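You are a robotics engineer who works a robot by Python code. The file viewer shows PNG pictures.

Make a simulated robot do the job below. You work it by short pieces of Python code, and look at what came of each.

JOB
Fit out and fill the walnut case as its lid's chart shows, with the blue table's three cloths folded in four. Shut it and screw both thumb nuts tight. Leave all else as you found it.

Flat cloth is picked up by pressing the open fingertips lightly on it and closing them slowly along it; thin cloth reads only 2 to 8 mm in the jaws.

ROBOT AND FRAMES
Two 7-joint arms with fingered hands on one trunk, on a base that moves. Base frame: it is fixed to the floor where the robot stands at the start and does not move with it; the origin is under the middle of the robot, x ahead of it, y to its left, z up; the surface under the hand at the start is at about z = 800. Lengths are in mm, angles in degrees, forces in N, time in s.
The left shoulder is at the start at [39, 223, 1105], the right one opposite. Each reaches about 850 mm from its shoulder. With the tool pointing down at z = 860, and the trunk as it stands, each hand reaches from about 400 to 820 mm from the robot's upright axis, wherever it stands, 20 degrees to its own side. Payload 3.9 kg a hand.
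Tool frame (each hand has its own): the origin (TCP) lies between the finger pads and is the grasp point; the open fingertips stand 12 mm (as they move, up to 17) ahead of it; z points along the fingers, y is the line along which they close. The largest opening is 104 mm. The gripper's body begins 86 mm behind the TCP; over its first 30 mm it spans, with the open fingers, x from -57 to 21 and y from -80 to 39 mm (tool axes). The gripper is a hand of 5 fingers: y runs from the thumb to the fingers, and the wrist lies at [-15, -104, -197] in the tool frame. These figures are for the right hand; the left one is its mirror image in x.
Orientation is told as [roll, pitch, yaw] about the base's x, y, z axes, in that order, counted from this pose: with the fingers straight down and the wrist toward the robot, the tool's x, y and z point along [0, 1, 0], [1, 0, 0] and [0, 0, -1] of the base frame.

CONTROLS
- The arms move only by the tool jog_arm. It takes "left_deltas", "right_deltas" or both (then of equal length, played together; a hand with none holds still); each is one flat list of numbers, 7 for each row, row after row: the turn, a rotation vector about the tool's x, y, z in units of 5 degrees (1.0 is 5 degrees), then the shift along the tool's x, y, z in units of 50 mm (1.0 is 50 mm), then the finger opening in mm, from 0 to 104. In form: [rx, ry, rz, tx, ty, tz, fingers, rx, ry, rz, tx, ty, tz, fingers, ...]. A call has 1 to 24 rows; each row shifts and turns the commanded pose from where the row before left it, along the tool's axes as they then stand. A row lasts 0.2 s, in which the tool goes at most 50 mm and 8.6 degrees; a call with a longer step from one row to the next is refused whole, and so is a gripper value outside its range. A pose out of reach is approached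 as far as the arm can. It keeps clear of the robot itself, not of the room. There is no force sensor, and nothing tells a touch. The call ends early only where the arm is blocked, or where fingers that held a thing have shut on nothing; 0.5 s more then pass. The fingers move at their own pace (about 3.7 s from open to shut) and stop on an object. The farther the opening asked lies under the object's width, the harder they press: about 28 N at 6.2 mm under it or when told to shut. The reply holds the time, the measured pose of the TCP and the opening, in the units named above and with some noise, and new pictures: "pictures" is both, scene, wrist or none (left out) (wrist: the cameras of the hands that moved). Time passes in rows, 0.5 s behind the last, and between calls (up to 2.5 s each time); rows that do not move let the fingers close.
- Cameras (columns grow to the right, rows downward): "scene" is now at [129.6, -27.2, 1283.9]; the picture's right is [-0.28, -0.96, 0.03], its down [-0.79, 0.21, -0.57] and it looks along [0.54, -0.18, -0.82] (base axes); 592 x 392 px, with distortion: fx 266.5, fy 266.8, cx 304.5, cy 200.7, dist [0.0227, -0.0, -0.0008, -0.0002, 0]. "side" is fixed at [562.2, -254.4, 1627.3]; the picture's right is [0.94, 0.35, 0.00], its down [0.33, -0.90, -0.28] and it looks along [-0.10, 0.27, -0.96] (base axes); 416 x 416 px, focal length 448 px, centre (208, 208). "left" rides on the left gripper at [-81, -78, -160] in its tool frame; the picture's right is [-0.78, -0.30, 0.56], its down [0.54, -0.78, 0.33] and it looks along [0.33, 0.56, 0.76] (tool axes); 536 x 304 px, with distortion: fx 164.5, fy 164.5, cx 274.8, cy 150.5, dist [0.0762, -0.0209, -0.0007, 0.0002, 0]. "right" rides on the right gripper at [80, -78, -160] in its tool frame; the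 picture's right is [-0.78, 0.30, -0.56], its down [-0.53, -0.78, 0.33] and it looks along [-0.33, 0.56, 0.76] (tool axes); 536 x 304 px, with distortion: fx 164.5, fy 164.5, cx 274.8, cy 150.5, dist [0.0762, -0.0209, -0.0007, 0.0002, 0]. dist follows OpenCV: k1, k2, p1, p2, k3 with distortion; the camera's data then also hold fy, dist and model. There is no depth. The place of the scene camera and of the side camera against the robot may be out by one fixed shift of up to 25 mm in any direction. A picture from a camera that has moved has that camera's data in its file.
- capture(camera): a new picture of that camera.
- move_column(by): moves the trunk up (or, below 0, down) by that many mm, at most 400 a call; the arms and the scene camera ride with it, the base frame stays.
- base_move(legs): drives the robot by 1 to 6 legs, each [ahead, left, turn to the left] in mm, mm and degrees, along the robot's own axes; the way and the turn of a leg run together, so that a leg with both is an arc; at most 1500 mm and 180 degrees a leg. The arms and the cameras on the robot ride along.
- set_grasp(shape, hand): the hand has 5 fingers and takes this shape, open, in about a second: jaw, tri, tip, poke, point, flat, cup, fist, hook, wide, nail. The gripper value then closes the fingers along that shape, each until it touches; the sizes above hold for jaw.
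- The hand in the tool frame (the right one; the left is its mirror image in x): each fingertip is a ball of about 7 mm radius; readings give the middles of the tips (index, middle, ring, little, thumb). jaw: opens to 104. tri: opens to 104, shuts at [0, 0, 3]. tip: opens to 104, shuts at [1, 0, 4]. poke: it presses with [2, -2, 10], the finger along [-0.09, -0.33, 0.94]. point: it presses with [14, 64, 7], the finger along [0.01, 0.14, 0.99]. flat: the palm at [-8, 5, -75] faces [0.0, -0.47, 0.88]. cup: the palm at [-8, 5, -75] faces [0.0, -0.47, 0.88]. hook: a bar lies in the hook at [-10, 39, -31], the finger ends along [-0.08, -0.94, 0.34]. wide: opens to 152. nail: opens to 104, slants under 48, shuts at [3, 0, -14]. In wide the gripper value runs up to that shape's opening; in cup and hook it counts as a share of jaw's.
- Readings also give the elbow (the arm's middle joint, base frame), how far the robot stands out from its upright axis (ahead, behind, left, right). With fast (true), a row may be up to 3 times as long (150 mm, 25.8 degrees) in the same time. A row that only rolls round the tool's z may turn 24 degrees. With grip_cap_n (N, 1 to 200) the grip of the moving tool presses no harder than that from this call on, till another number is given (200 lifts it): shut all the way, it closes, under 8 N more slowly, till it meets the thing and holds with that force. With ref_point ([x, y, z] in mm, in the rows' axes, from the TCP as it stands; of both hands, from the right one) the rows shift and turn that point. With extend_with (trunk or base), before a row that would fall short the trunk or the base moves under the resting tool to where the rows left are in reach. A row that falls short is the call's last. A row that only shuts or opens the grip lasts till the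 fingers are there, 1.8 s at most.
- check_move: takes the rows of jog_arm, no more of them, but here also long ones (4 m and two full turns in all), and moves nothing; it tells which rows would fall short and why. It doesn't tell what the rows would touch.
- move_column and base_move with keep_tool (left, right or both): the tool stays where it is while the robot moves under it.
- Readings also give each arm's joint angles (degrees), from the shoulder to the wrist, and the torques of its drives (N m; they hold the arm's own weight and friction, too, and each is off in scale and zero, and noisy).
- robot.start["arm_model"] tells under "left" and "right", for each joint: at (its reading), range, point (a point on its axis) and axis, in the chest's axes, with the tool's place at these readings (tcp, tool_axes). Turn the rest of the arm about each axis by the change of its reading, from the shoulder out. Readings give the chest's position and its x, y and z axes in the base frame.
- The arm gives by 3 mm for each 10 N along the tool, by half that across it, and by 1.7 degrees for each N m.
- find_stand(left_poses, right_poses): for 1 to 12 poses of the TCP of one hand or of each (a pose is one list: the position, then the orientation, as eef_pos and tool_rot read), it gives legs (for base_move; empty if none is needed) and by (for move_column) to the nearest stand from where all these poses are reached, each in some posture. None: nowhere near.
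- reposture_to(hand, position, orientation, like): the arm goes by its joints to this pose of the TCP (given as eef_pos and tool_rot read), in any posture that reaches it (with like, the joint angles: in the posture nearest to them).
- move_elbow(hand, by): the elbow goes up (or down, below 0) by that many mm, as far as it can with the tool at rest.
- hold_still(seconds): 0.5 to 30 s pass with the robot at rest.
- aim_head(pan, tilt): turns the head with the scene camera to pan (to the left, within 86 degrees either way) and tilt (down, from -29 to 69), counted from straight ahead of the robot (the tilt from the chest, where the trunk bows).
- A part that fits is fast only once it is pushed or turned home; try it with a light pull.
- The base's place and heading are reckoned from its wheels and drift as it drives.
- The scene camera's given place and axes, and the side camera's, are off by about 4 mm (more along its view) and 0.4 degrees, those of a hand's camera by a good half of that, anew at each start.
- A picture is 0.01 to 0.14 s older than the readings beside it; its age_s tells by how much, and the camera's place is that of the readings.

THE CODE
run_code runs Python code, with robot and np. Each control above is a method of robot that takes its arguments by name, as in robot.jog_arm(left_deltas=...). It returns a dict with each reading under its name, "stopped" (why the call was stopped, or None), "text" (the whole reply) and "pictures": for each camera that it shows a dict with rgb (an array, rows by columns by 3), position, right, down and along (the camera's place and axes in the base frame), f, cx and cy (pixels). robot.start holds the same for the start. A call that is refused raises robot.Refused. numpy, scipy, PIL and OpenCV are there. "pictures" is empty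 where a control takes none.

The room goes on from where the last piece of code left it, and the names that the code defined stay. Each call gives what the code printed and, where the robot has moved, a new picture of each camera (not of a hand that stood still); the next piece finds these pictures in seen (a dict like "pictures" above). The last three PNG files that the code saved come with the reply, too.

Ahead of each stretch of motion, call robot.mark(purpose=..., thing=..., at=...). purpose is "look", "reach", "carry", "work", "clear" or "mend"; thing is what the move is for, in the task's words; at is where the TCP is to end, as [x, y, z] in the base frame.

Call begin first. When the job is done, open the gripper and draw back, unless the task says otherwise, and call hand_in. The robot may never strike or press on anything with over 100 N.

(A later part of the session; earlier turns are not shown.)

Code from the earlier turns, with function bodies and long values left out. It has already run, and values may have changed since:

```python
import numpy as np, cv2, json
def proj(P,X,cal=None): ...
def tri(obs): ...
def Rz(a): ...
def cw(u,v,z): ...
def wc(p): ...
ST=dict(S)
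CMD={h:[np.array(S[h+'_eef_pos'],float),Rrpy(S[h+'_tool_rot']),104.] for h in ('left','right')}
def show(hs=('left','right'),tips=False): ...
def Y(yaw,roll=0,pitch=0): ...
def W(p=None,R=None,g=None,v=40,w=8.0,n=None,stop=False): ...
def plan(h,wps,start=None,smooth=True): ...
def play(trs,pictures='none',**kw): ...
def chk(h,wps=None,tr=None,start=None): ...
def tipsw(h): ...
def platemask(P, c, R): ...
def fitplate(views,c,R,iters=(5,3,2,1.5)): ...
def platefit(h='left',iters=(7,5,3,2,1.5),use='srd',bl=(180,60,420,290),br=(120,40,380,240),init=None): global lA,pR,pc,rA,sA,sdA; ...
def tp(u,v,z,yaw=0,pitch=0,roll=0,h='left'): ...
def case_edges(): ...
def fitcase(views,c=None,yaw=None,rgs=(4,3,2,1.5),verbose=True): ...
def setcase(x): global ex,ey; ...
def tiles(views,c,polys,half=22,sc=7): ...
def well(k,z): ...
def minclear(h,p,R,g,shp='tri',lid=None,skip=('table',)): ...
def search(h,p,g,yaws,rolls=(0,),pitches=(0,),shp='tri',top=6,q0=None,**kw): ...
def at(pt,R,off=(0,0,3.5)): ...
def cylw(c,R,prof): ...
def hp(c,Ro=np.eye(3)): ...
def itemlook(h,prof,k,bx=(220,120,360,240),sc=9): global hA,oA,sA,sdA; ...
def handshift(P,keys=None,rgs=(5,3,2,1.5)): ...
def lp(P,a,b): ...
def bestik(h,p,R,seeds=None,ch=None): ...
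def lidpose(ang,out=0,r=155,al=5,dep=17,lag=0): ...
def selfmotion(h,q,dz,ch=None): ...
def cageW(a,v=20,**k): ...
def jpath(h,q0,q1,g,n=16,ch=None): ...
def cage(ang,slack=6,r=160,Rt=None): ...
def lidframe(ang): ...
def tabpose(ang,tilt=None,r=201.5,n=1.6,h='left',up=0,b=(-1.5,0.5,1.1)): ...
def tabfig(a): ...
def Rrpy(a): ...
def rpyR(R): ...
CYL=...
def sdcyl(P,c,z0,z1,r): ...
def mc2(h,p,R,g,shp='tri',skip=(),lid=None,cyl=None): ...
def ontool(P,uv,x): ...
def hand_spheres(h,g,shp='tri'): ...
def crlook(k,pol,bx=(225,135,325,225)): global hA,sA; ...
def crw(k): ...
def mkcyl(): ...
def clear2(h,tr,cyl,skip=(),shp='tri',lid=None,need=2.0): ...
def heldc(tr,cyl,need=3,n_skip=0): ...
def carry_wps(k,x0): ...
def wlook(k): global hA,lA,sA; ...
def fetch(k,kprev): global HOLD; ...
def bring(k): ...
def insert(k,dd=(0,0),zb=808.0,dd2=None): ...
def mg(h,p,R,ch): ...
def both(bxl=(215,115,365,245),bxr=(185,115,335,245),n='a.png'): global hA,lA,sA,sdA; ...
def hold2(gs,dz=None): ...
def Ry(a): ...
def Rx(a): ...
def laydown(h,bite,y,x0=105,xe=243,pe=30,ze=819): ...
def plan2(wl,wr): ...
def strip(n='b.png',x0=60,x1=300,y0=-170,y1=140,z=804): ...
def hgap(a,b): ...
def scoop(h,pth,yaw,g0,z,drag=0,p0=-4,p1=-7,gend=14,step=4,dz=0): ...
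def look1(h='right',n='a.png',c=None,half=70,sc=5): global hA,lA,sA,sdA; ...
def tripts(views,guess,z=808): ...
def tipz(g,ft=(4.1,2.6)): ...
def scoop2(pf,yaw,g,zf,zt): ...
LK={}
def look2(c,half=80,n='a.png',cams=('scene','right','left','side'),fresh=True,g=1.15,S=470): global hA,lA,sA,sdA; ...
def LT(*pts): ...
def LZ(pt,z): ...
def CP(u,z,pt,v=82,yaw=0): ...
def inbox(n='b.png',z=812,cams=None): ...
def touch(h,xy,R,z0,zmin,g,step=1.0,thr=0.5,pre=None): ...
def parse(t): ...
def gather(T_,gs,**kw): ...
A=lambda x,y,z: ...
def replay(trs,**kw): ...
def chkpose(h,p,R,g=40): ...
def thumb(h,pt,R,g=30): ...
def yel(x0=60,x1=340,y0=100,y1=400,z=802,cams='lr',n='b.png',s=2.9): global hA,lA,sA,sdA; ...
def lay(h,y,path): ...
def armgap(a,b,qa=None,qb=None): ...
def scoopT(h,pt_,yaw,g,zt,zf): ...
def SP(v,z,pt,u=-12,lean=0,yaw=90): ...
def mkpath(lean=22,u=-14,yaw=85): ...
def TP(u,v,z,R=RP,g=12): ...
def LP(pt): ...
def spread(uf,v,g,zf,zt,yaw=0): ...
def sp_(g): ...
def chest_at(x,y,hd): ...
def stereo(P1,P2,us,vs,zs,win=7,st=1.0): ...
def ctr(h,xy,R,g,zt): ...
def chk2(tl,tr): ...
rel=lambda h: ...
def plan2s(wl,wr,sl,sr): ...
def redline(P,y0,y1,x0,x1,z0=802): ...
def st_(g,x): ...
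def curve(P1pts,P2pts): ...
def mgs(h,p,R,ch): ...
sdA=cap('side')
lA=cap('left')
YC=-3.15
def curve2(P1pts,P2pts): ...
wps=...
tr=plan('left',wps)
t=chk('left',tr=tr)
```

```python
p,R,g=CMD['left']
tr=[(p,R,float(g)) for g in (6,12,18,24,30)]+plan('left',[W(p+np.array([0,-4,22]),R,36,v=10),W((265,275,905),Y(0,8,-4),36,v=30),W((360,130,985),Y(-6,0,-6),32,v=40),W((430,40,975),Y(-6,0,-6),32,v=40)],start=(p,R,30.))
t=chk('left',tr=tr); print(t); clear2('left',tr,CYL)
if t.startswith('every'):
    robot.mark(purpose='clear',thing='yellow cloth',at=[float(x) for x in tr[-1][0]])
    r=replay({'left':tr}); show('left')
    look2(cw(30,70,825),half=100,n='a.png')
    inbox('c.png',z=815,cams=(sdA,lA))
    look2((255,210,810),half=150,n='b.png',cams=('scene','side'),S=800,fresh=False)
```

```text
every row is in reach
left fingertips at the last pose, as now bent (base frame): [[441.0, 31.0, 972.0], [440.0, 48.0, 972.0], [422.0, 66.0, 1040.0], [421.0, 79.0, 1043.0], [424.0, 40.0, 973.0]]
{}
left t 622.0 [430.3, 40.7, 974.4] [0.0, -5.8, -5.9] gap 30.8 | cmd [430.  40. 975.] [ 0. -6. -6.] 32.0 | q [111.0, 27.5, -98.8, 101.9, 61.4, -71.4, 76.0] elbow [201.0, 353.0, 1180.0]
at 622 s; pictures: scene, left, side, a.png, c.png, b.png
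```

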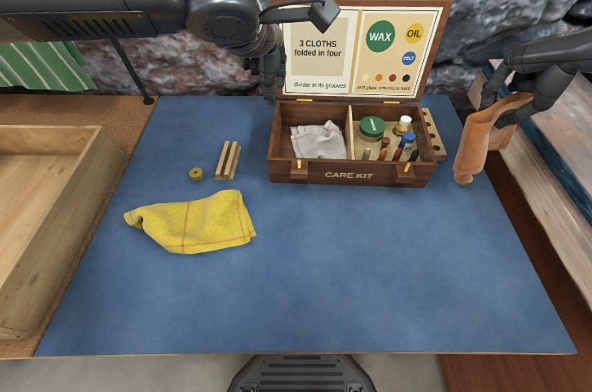

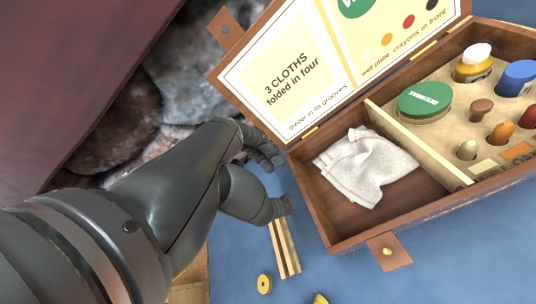

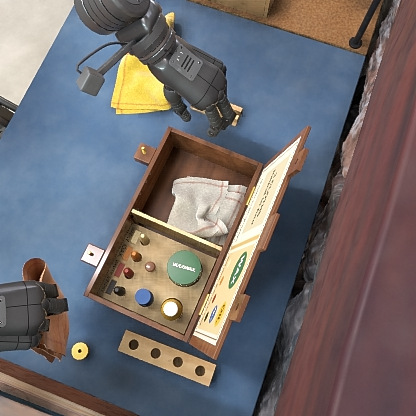

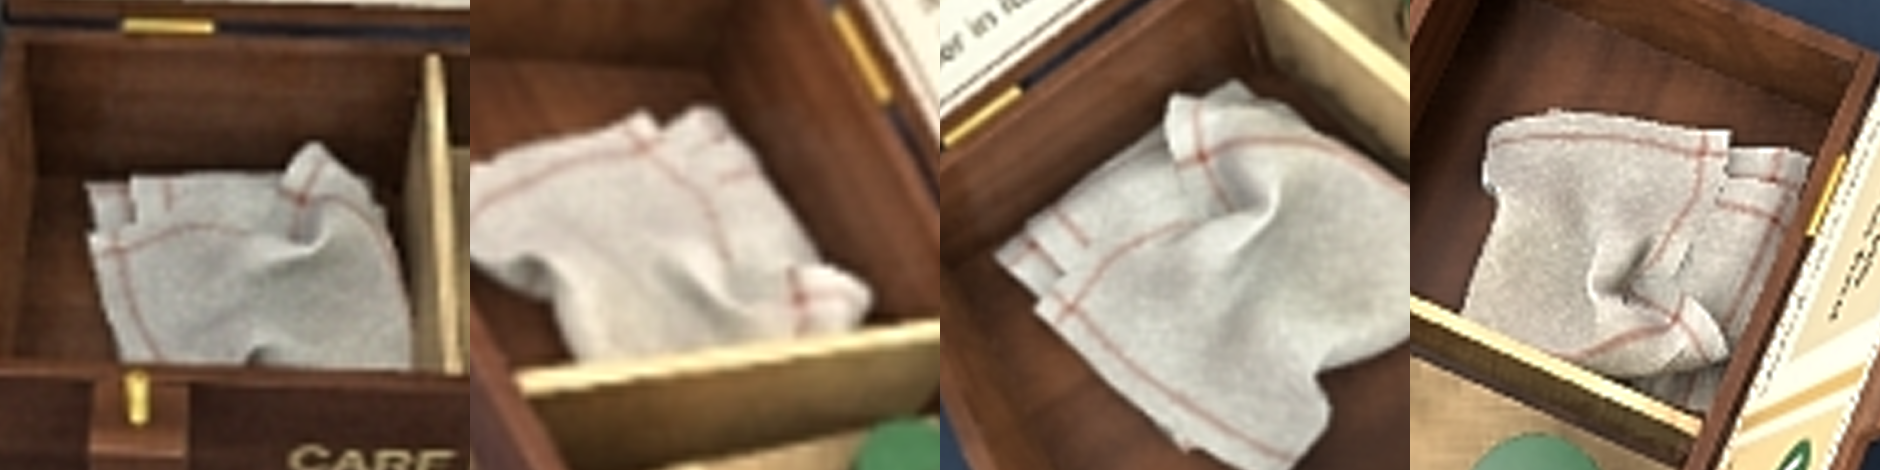

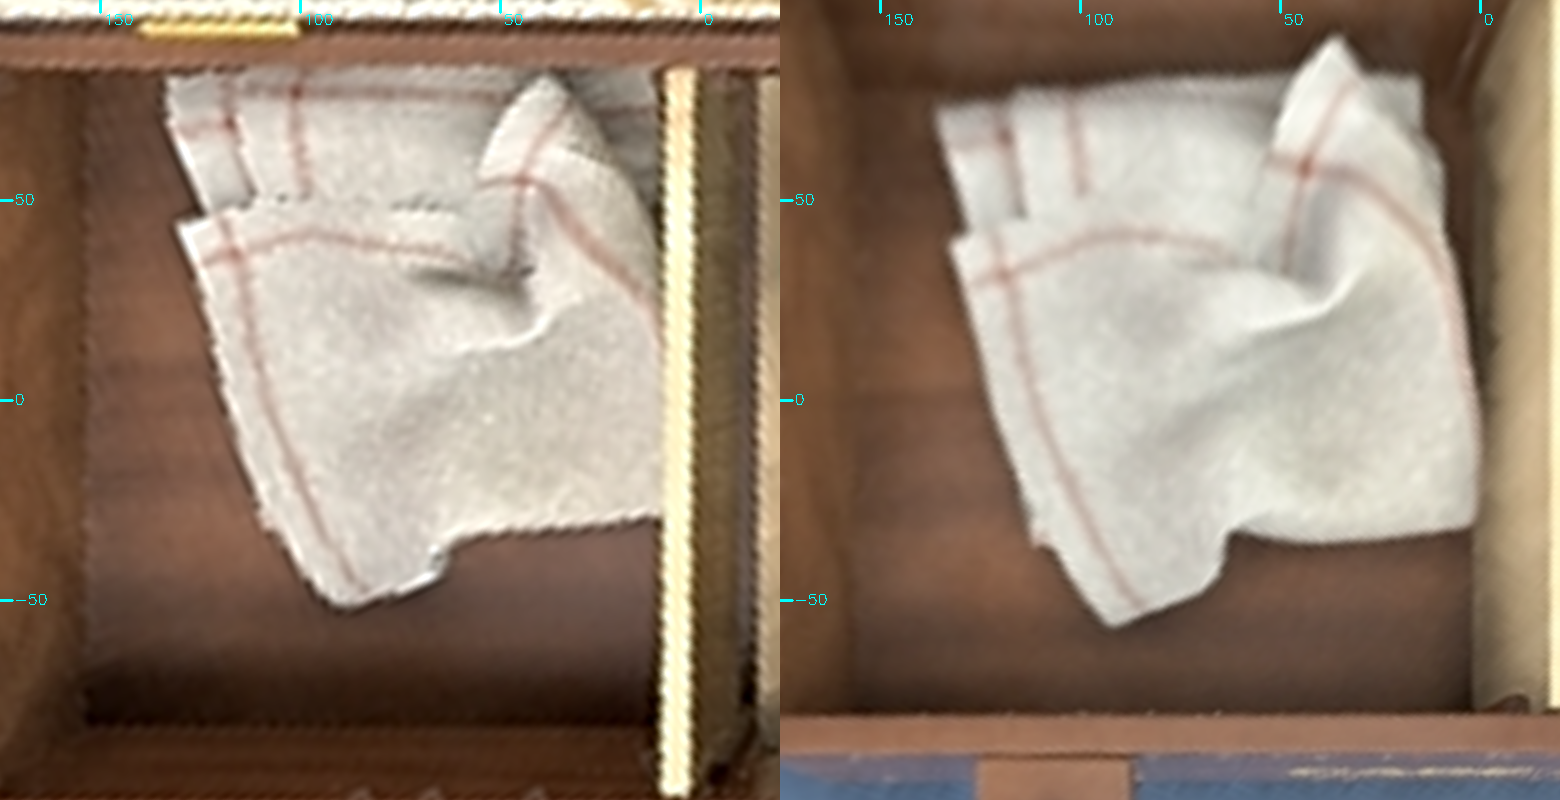

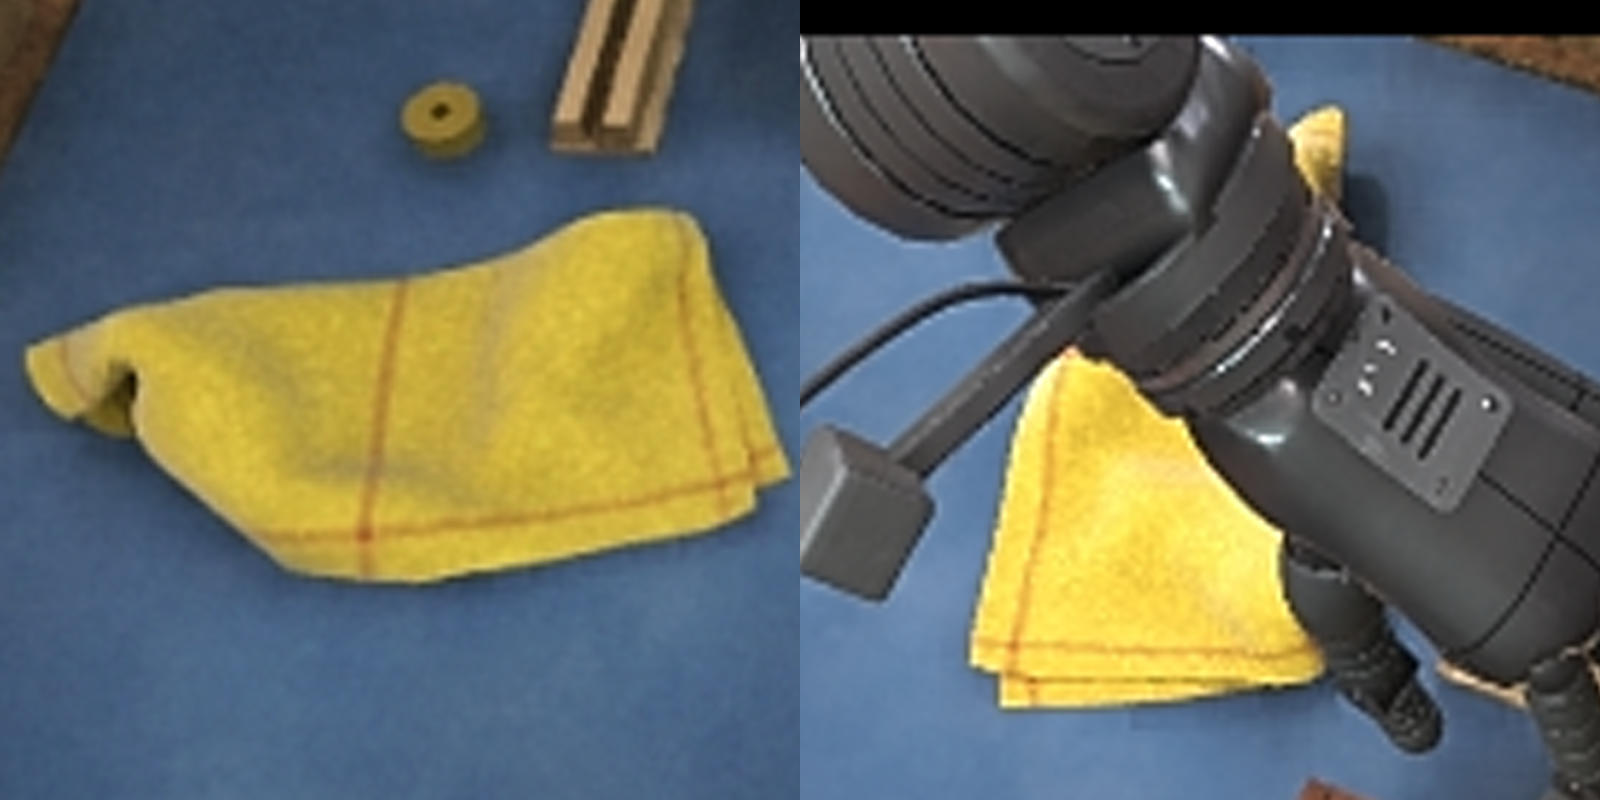

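```python
look2(cw(35,85,820),half=65,n='a.png',cams=('right','left','side'),S=640,fresh=False,g=1.6)
LK1=dict(LK)
look2(cw(35,85,820),half=65,n='b.png',cams=('scene',),S=900,fresh=False,g=1.3)
LK2=dict(LK); LK.clear(); LK.update(LK1)
```

```text
at 622 s; pictures: a.png, b.png
```

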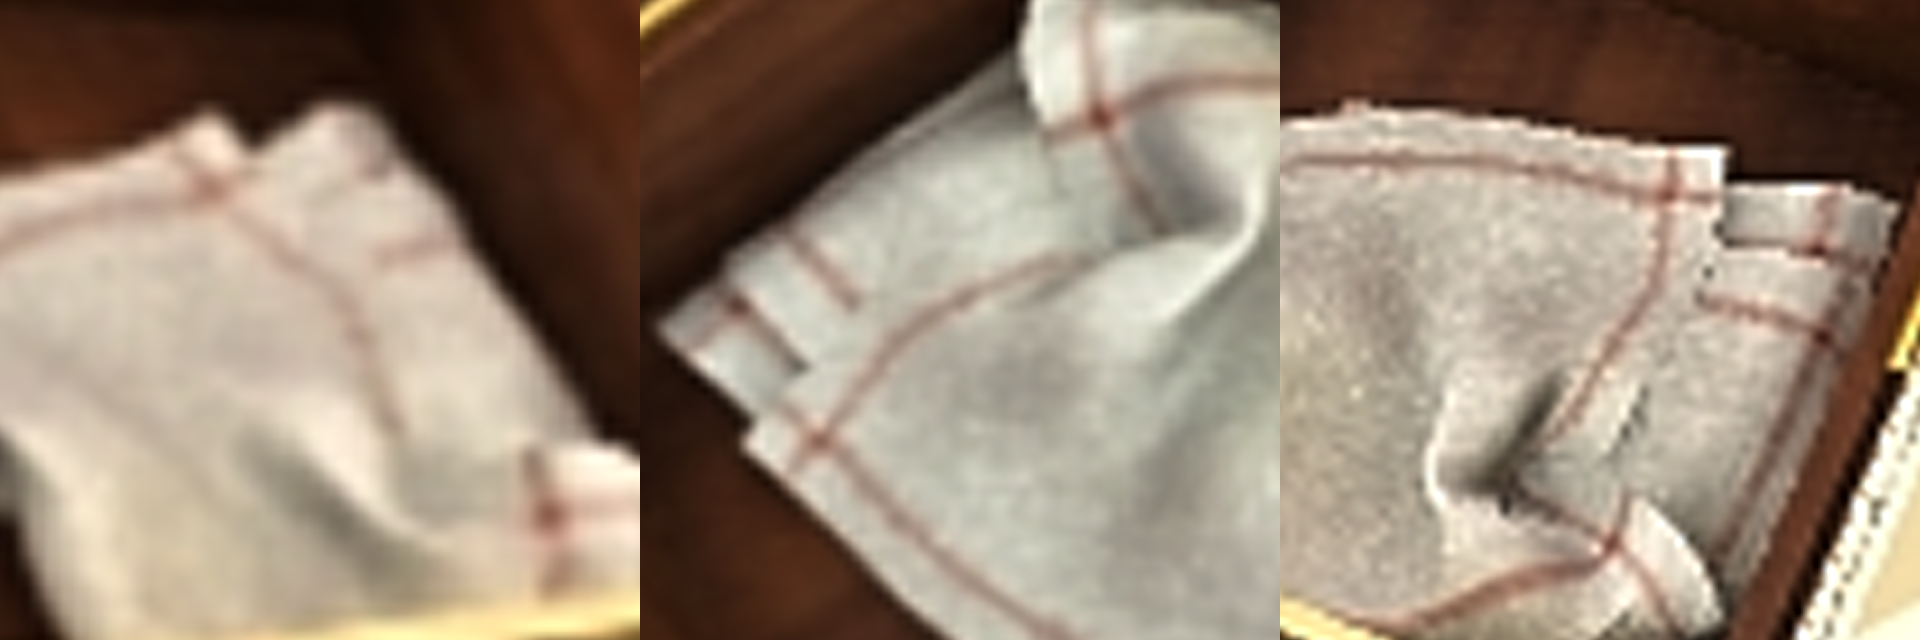

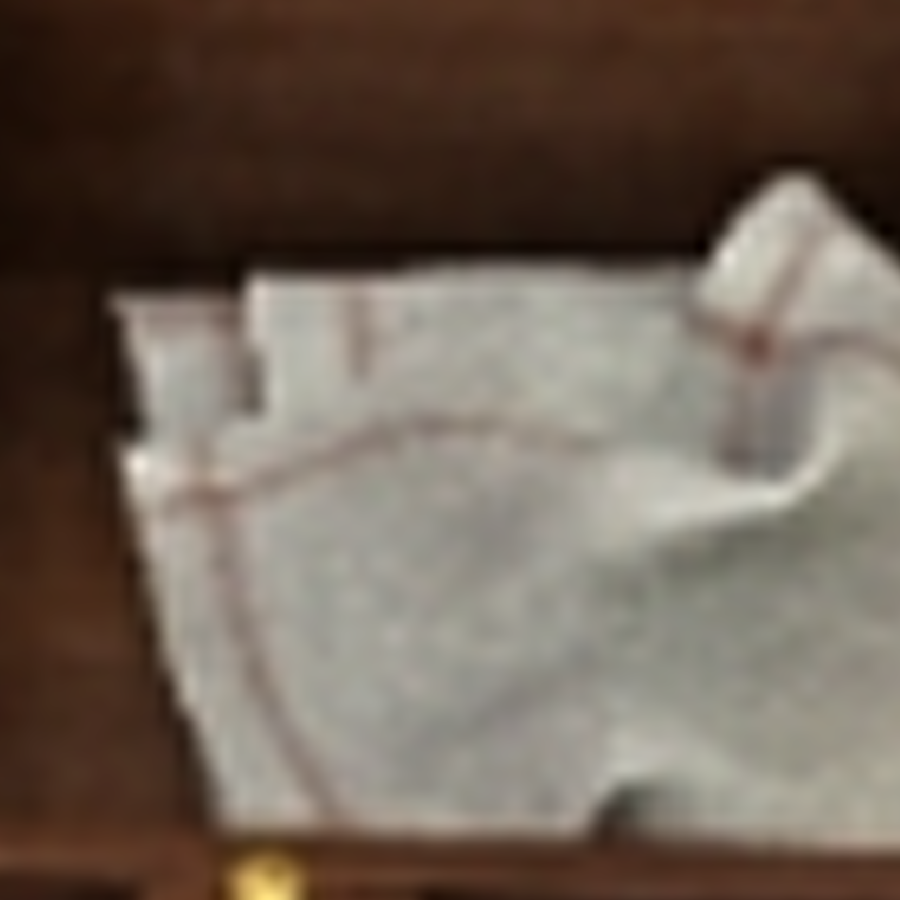

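```python
def L4(*pts,sc=None):
    ob=[]
    for x,y in pts:
        i=int(x//LK1['S']); P,M=LK1[i]; ob.append((P,M@np.array([x-i*LK1['S'],y,1.])+0.5))
    if sc: P,M=LK2[0]; ob.append((P,M@np.array([sc[0],sc[1],1.])+0.5))
    p,e=tri(ob); return wc(p).round(1),round(float(e),1)
print('top corner',L4((210,113),(744,438),(1726,149),sc=(120,452)))
print('top cross',L4((213,188),(820,440),(1668,194),sc=(208,495)))
print('flute cross',L4((545,515),(1100,120),(1612,548),sc=(758,350)))
print('L3 line at top edge',L4((378,263),(858,308),(1703,296),sc=(365,380)))
print('low corner',L4((335,100),(656,326),(1900,205),sc=(108,298)))
print('L3 corner',L4((724,270),(1875,270),sc=(246,275)))
print('low cross',L4((732,300),(1824,243)))
print('ridge',L4((1250,235),(1435,485),sc=(795,492)))
print('arch',L4((345,300),(915,325),(1650,300),sc=(395,428)))
print('flute end',L4((530,448),(1045,135),(1628,495),sc=(690,318)))
```

```text
top corner (array([ 42.8, 132.1, 810.4]), 0.3)
top cross (array([ 35.6, 119.1, 808.9]), 0.7)
flute cross (array([ 55.6,  43.5, 820.6]), 0.8)
L3 line at top edge (array([ 51.8,  98.3, 816.7]), 1.1)
low corner (array([ 78.4, 138. , 805.5]), 2.0)
L3 corner (array([ 80.4, 118.6, 809.4]), 0.9)
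low cross (array([ 69.5, 120.1, 812.4]), 0.3)
ridge (array([ 18.9,  39.1, 827.2]), 0.8)
arch (array([ 42.4,  92.6, 816.3]), 1.0)
flute end (array([ 55. ,  53. , 826.8]), 0.6)
at 622 s; pictures: none, as the robot has not moved
```

```python
look2(cw(-10,95,820),half=65,n='a.png',cams=('right','left','side'),S=640,fresh=False,g=1.7)
LK1=dict(LK)
```

```text
at 622 s; pictures: a.png
```

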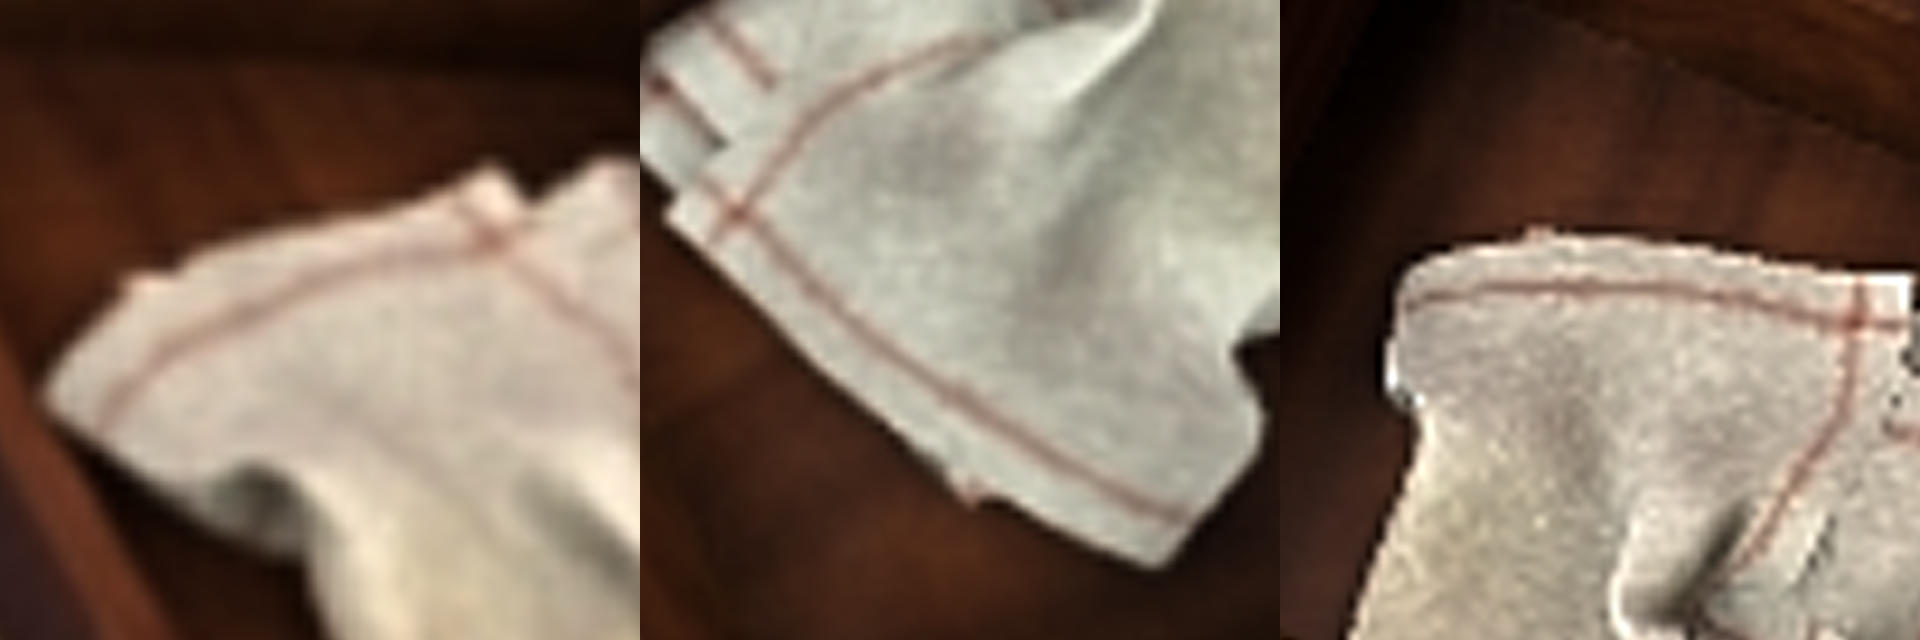

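```python
Ll=[(737,213),(800,280),(880,345),(960,398),(1040,448),(1110,492),(1185,522)]
Lr=[(495,243),(420,248),(340,268),(260,303),(190,338),(140,375),(100,432)]
Ls=[(1860,322),(1800,315),(1720,298),(1640,288),(1560,287),(1480,292),(1410,303)]
print('left-right'); curve2(Ll,Lr)
print('left-side'); curve2(Ll,Ls)
print('right-side'); curve2(Lr,Ls)
print('nub',L4((135,280),(972,502),(1538,230)))
print('front corner',L4((42,402),(1157,568),(1402,275)))
print('front line',L4((100,432),(1187,522),(1408,305)))
print('notch',L4((265,465),(1235,348),(1420,405)))
```

```text
left-right
   (737, 213) [ 35.3 120.2 806.9] 0.05
   (800, 280) [ 15.6 116.5 808.4] 0.12
   (880, 345) [ -3.2 110.2 809.2] 0.06
   (960, 398) [-18.6 103.4 810.3] 0.08
   (1040, 448) [-31.9  96.9 810.5] 0.01
   (1110, 492) [-41.4  92.  804.9] 0.06
   (1185, 522) [-50.2  84.5 809.1] 0.86
left-side
   (737, 213) [ 36.4 120.5 804.8] 0.02
   (800, 280) [ 19.3 117.5 800.2] 0.02
   (880, 345) [ -1.9 110.5 806. ] 0.01
   (960, 398) [-18.  103.5 808.6] 0.01
   (1040, 448) [-31.5  96.9 809. ] 0.05
   (1110, 492) [-41.7  92.  806.3] 0.07
   (1185, 522) [-50.1  85.8 806.1] 0.64
right-side
   (495, 243) [ 36.9 118.9 808.9] 0.07
   (420, 248) [ 16.7 111.3 816.6] 0.03
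   (340, 268) [  0.7 107.5 816.3] 0.02
   (260, 303) [-15.7 101.8 815.6] 0.02
   (190, 338) [-33.2  90.9 821.5] 0.01
   (140, 375) [-45.6  81.9 824.8] 0.14
   (100, 432) [-30.  112.6 771.8] 0.0
nub (array([-32.2, 111.5, 807.7]), 1.2)
front corner (array([-53.8,  92.5, 805.4]), 0.6)
front line (array([-49.9,  84.9, 808.4]), 0.8)
notch (array([-35.7,  63.3, 826.5]), 0.7)
at 622 s; pictures: none, as the robot has not moved
```

```python
from scipy.optimize import least_squares
def tf(T_,F_,roll=18):
    """left hand pose with thumb centre at T_ and index centre at F_ (case frame)"""
    Tw,Fw=cw(*T_),cw(*F_)
    def mk(x):
        yaw,pt_,g=x; R=Rz(YC+yaw)@Y(0,roll,pt_); th=np.array([-0.4,-(g/2+7.4),2.6]); ix=np.array([-8,g/2+7.0,3.6]); p=Tw-R@th
        return p,R,g,p+R@ix
    s=least_squares(lambda x:mk(x)[3]-Fw,[0,-5,40]); p,R,g,_=mk(s.x); return (p,R,float(g))
Tn=(-29.5,113,814.5)
for F_ in ((20,108,817.2),(38,110,817.2),(56,112,817.2)):
    for roll in (18,24):
        p,R,g=tf(Tn,F_,roll); print(F_,roll,wc(p).round(1),rpyR(R).round(1),round(g,1),mc2('left',p,R,g)[:3])
p,R,g=tf(Tn,(20,108,817.2),22); up=-R[:,2]
tr=plan('left',[W(p+up*45+np.array([0,0,50]),R,g,v=35),W(p+up*30+np.array([0,0,12]),R,g,v=25),W(p+np.array([0,0,14]),R,g,v=14)])
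print(chk('left',tr=tr+[tf(Tn,(56,112,817.2),22)])); clear2('left',tr,CYL)
```

```text
(20, 108, 817.2) 18 [ -5.2 113.5 820.1] [18.  -7.  -0.9] 34.8 [(2.5, 'lwall', 'curled'), (23.3, 'front', 'thumb'), (25.7, 'studL', 'palm')]
(20, 108, 817.2) 24 [ -5.2 113.1 820.4] [24.  -7.8 -1.4] 34.8 [(8.8, 'lwall', 'curled'), (22.9, 'front', 'thumb'), (24.9, 'studL', 'palm')]
(38, 110, 817.2) 18 [  3.9 114.5 820.1] [18.  -5.1  0.2] 52.8 [(1.1, 'lwall', 'curled'), (26.9, 'back', 'finger'), (30.7, 'front', 'thumb')]
(38, 110, 817.2) 24 [  3.9 114.1 820.4] [24.  -5.7 -0.1] 52.8 [(7.3, 'lwall', 'curled'), (27.0, 'back', 'finger'), (29.7, 'studL', 'flange')]
(56, 112, 817.2) 18 [ 12.9 115.5 820.1] [18.  -4.   0.8] 70.8 [(-0.1, 'lwall', 'curled'), (12.3, 'back', 'finger'), (26.1, 'lid', 'finger')]
(56, 112, 817.2) 24 [ 12.9 115.1 820.4] [24.  -4.5  0.6] 70.8 [(6.0, 'lwall', 'curled'), (12.3, 'back', 'finger'), (26.1, 'lid', 'finger')]
every row is in reach
left fingertips at the last pose, as now bent (base frame): [[488.0, -2.0, 814.0], [488.0, 14.0, 821.0], [453.0, 6.0, 880.0], [451.0, 14.0, 890.0], [441.0, 5.0, 815.0]]
{'lwall': (13.1, 'curled', 8.5)}
at 622 s; pictures: scene, side
```

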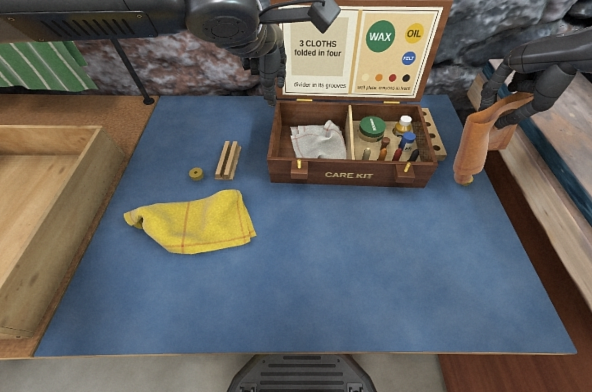

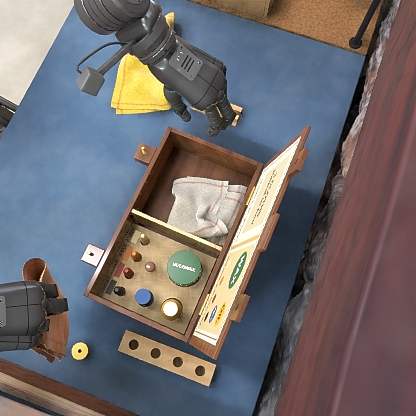

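```python
p,R,g=tf(Tn,(20,108,817.2),24); up=-R[:,2]
tr=plan('left',[W(p+up*45+np.array([0,0,50]),R,g,v=35),W(p+up*20+np.array([0,0,22]),R,g,v=25),W(p+np.array([0,0,14]),R,g,v=14)])
clear2('left',tr,CYL)
robot.mark(purpose='mend',thing='grey cloth',at=[float(x) for x in p])
r=play({'left':tr}); show('left',tips=True)
print([wc(q).round(1) for q in tipsw('left')])
look2(cw(-22,108,812),half=45,n='a.png',cams=('scene','left','side'),S=640,g=1.2)
im=cv2.imread('a.png') if False else None
for i in range(3):
    P,M=LK[i]; print(i,[((proj(P,[cw(*q)])[0]-0.5-M[:,2])/M[0,0]+[640*i,0]).round(0) for q in ((-32.2,111.5,808.5),(-29.5,113,808.6))])
```

```text
{}
left t 624.1 [446.0, 3.8, 833.7] [23.9, -7.7, -1.4] gap 32.1 | cmd [445.8   3.  834.4] [24.  -7.8 -1.4] 34.8319002271339 | q [101.1, 1.6, -115.1, 82.5, 50.0, -83.2, 84.1] elbow [238.0, 210.0, 1125.0]
   tips [[-9.1, 24.2, 4.1], [8.9, 23.7, 4.3], [24.9, -7.5, -56.0], [36.1, -8.4, -62.2], [0.1, -25.6, 2.9]] torques [16.45, 1.65, 5.25, -1.03, -0.81, -0.38, 0.13]
[array([ 20.1, 108. , 829.6]), array([ 18.2, 124.5, 836.6]), array([-20.7, 113.5, 893.4]), array([-23.2, 121.1, 903.4]), array([-30.1, 114.4, 827.7])]
0 [array([290., 393.]), array([280., 377.])]
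1 [array([986., 407.]), array([973., 391.])]
2 [array([1544.,  280.]), array([1566.,  277.])]
at 624 s; pictures: scene, left, side, a.png
```

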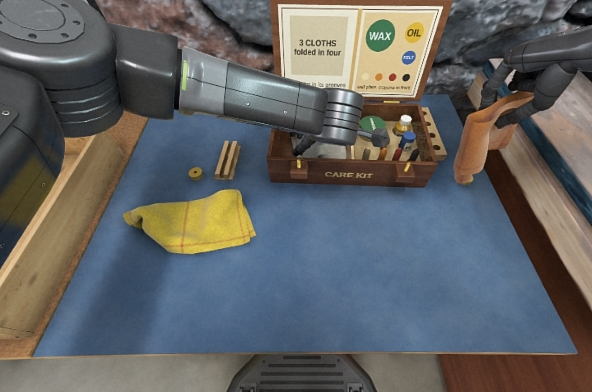

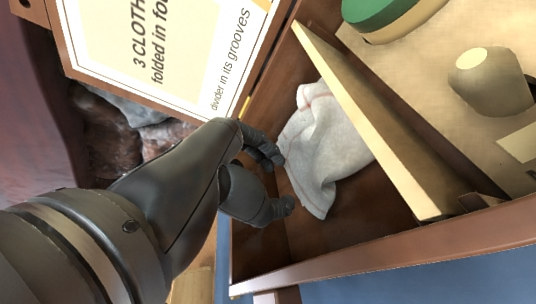

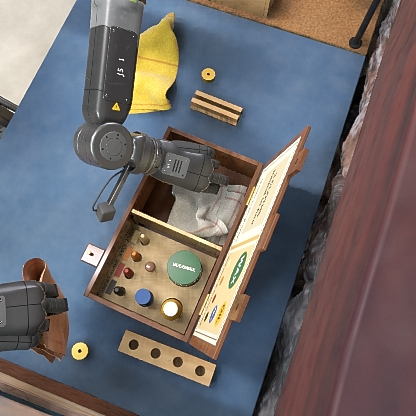

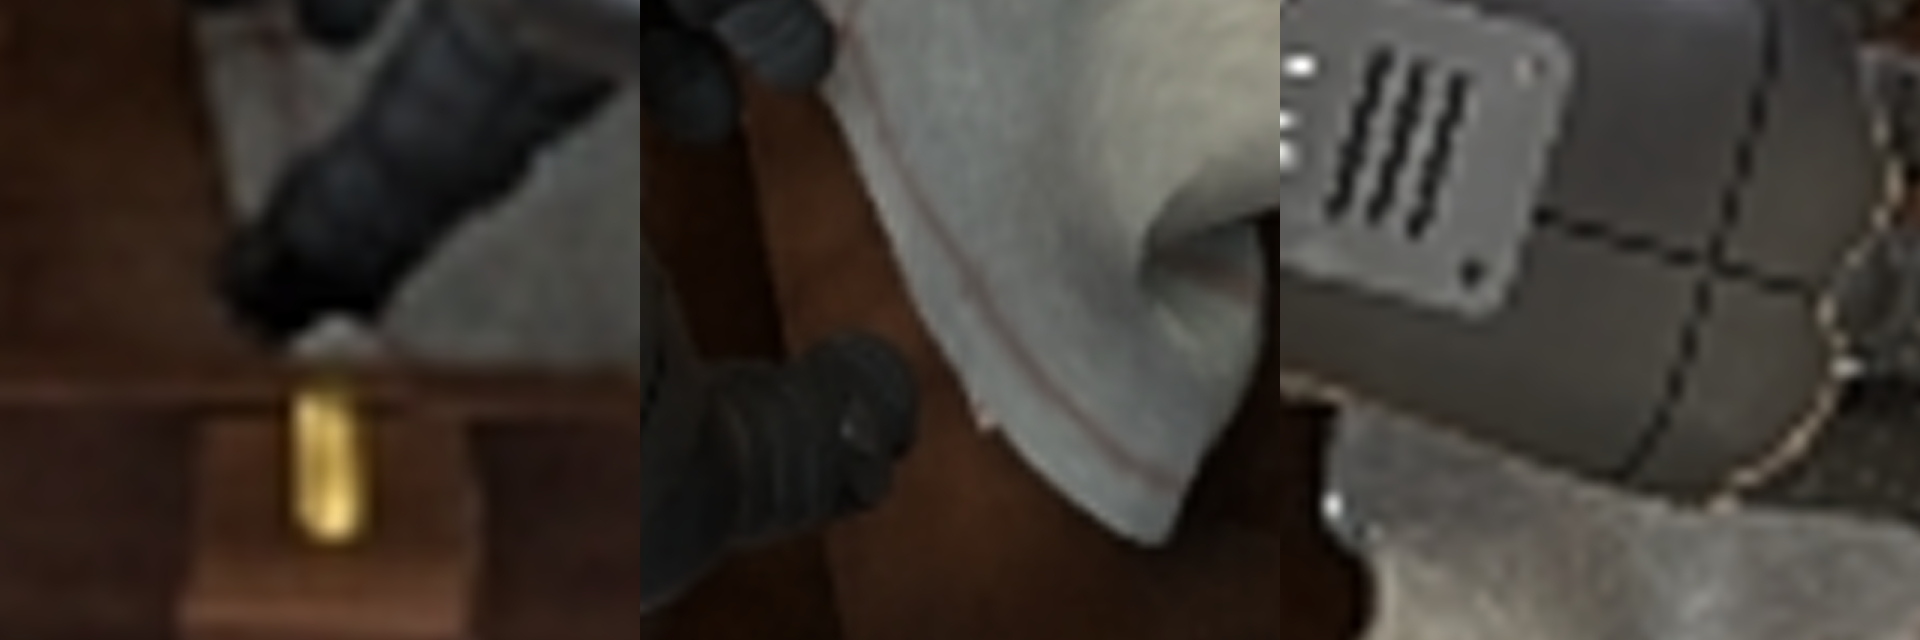

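```python
for z in (807,808.5,810):
    print(z,[wc(LZ(q,z)).round(1) for q in ((983,429),(966,400),(1000,430),(1152,545),(945,352))])
P,M=LK[1]; print([((proj(P,[q])[0]-0.5-M[:,2])/M[0,0]+[640,0]).round(0) for q in tipsw('left')])
P0,M0=LK1[1]
print([wc(x).round(1) if np.ndim(x) else x for x in tri([(P,M@np.array([983-640,429,1.])+0.5),(P0,M0@np.array([972-640,505,1.])+0.5)])])
print([wc(x).round(1) if np.ndim(x) else x for x in tri([(P,M@np.array([1156-640,546,1.])+0.5),(P0,M0@np.array([1157-640,569,1.])+0.5)])])
```

```text
807 [array([-33.8, 114.8, 807. ]), array([-29.2, 116.5, 807. ]), array([-35.1, 111.7, 807. ]), array([-55.3,  93. , 807. ]), array([-21.7, 118.1, 807. ])]
808.5 [array([-34.5, 113.2, 808.5]), array([-29.9, 114.9, 808.5]), array([-35.8, 110.1, 808.5]), array([-55.7,  91.6, 808.5]), array([-22.5, 116.4, 808.5])]
810 [array([-35.1, 111.6, 810. ]), array([-30.6, 113.2, 810. ]), array([-36.4, 108.5, 810. ]), array([-56.2,  90.2, 810. ]), array([-23.4, 114.8, 810. ])]
[array([790.,  41.]), array([698., 106.]), array([339., 282.]), array([222., 330.]), array([851., 393.])]
[array([-35. , 111.9, 809.7]), np.float64(0.054726456301182225)]
[array([-55.2,  93.1, 806.3]), np.float64(0.27949204698990116)]
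at 624 s; pictures: none, as the robot has not moved
```

```python
Tn=(-32.7,111.9,815.0)
a=tf(Tn,(18,107,818.5),24)
tr=plan('left',[W(a[0]+np.array([0,0,6]),a[1],a[2],v=6),W(a[0],a[1],a[2],v=3)])+[a]
r=replay({'left':tr}); print([wc(q).round(1) for q in tipsw('left')])
tr=[tf(Tn,(u,107+(u-18)*0.12,818.5),24) for u in (21.5,25,28.5,32)]
r=replay({'left':tr}); print([wc(q).round(1) for q in tipsw('left')]); show('left',tips=True)
look2(cw(10,100,812),half=80,n='a.png',cams=('scene','right','left','side'),g=1.0)
```

```text
[array([ 18.4, 107.4, 817.6]), array([ 15.5, 123. , 825. ]), array([-24.2, 111.9, 881.3]), array([-26.8, 119.5, 891.3]), array([-32. , 113.8, 816.2])]
[array([ 31.8, 109.3, 817.5]), array([ 30.5, 125. , 824.8]), array([-15. , 112.6, 881.2]), array([-17.5, 120.2, 891.3]), array([-35. , 112.4, 815.8])]
left t 626.7 [450.4, 3.3, 821.2] [24.2, -6.5, -0.1] gap 50.5 | cmd [450.2   2.5 821.3] [24.  -6.7 -0.2] 50.02009313870944 | q [99.2, 0.4, -114.9, 78.8, 50.4, -82.8, 82.8] elbow [238.0, 204.0, 1114.0]
   tips [[-8.5, 31.5, 4.2], [8.8, 31.9, 4.0], [24.9, -7.5, -56.0], [36.1, -8.4, -62.2], [-0.1, -34.8, 1.6]] torques [15.05, 0.88, 4.97, -0.37, -0.25, -0.15, 0.07]
at 627 s; pictures: scene, left, side, a.png
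```

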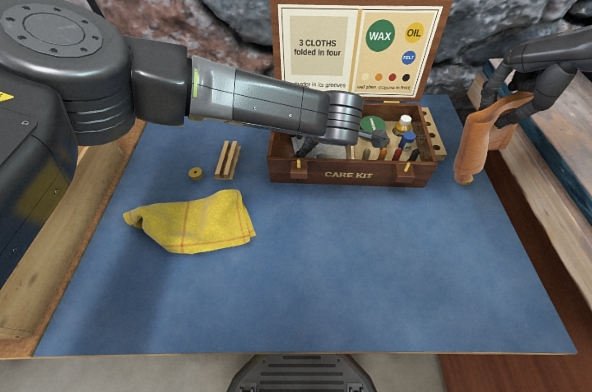

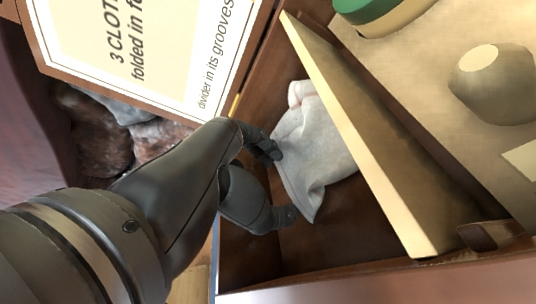

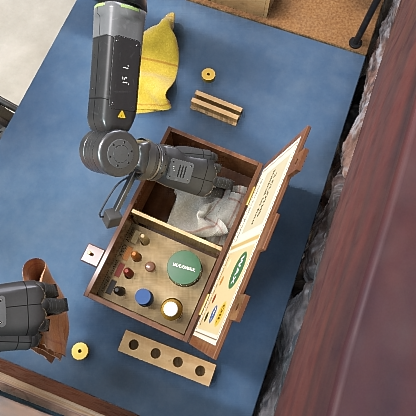

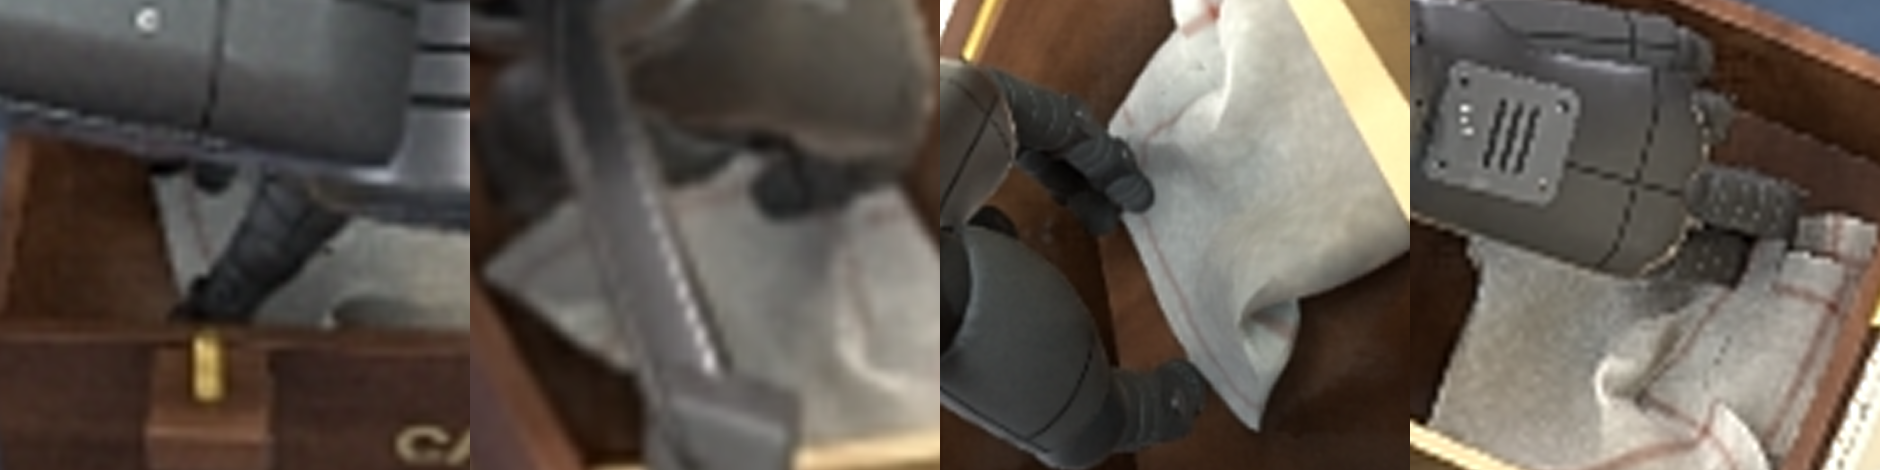

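```python
print('loop corner',wc(LZ((1259,430),807)).round(1))
sd_old=LK1[2][0]
inbox('c.png',z=812,cams=(sd_old,sdA))
look2(cw(-22,108,812),half=45,n='a.png',cams=('scene','right','left'),S=640,g=1.0,fresh=False)
```

```text
loop corner [-53.3  93.3 807. ]
at 627 s; pictures: c.png, a.png
```

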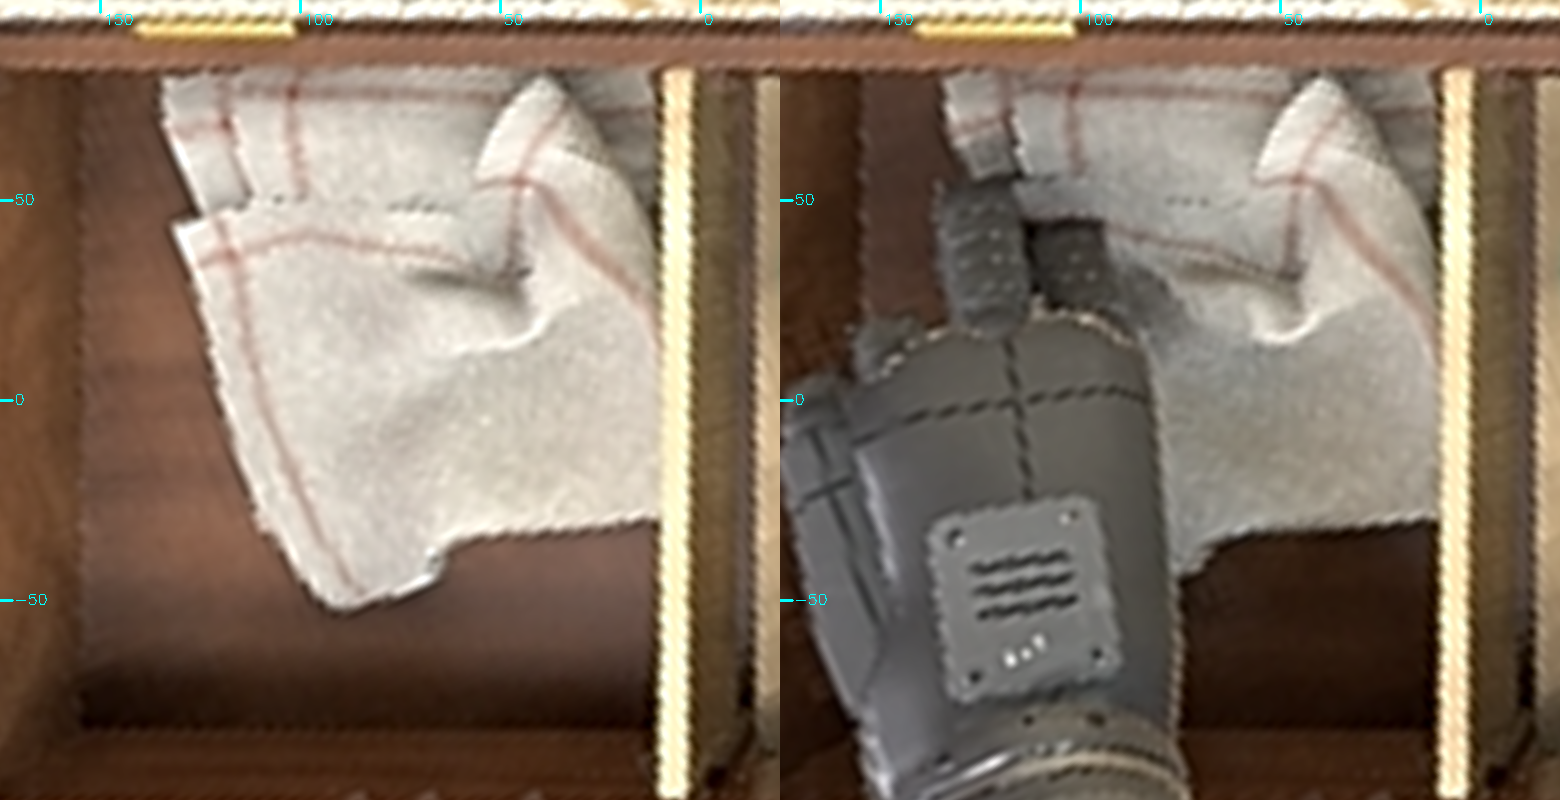

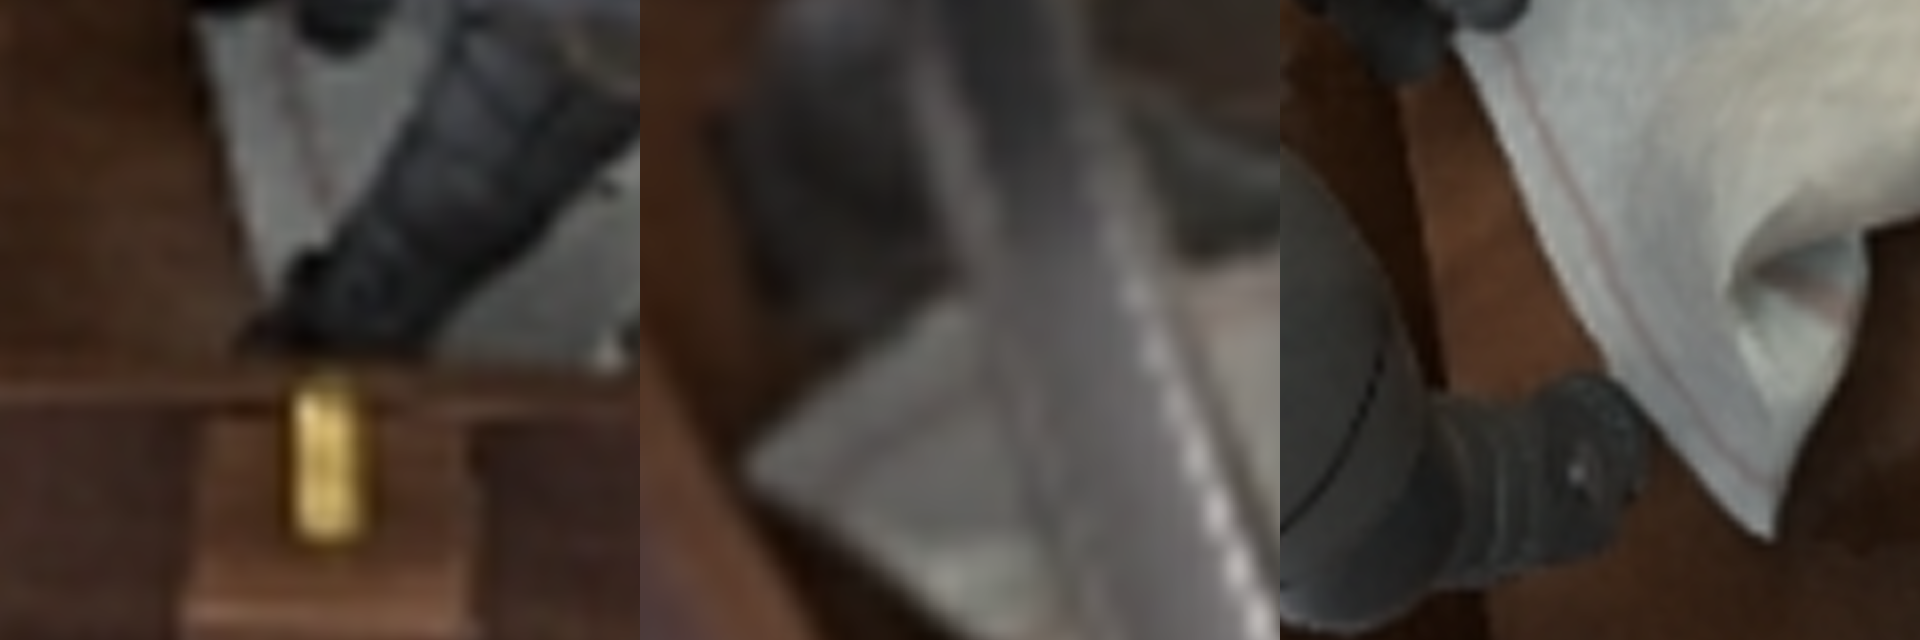

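```python
sd_prev=sdA
Tn=(-31.5,113.2,815.0)
tr=[tf(Tn,(32,108.7,817.5),24)]+[tf(Tn,(u,107+(u-18)*0.12,817.5),24) for u in (35,38,41,44)]
clear2('left',tr,CYL)
r=replay({'left':tr}); print([wc(q).round(1) for q in tipsw('left')]); show('left',tips=True)
look2(cw(10,100,812),half=80,n='a.png',cams=('scene','right','left','side'),g=1.0)
inbox('c.png',z=812,cams=(sd_prev,sdA))
```

```text
{'lwall': (7.2, 'curled', 4.5)}
[array([ 43.4, 110.7, 816.8]), array([ 42.7, 125.8, 824.1]), array([ -6.7, 113.6, 881.2]), array([ -8.8, 121.2, 891.3]), array([-34.5, 113.6, 815.1])]
left t 628.1 [456.7, 3.6, 820.7] [24.1, -4.6, -0.6] gap 61.3 | cmd [457.    3.5 820.8] [24.  -4.9 -0.5] 60.81453582918661 | q [98.8, 0.5, -114.1, 76.3, 51.9, -81.3, 79.3] elbow [238.0, 204.0, 1112.0]
   tips [[-7.6, 37.1, 4.2], [9.1, 37.7, 3.7], [24.9, -7.5, -56.0], [36.1, -8.4, -62.2], [0.0, -40.4, 2.6]] torques [15.33, 1.55, 4.81, -1.15, -0.48, -0.23, 0.07]
at 628 s; pictures: scene, left, side, a.png, c.png
```

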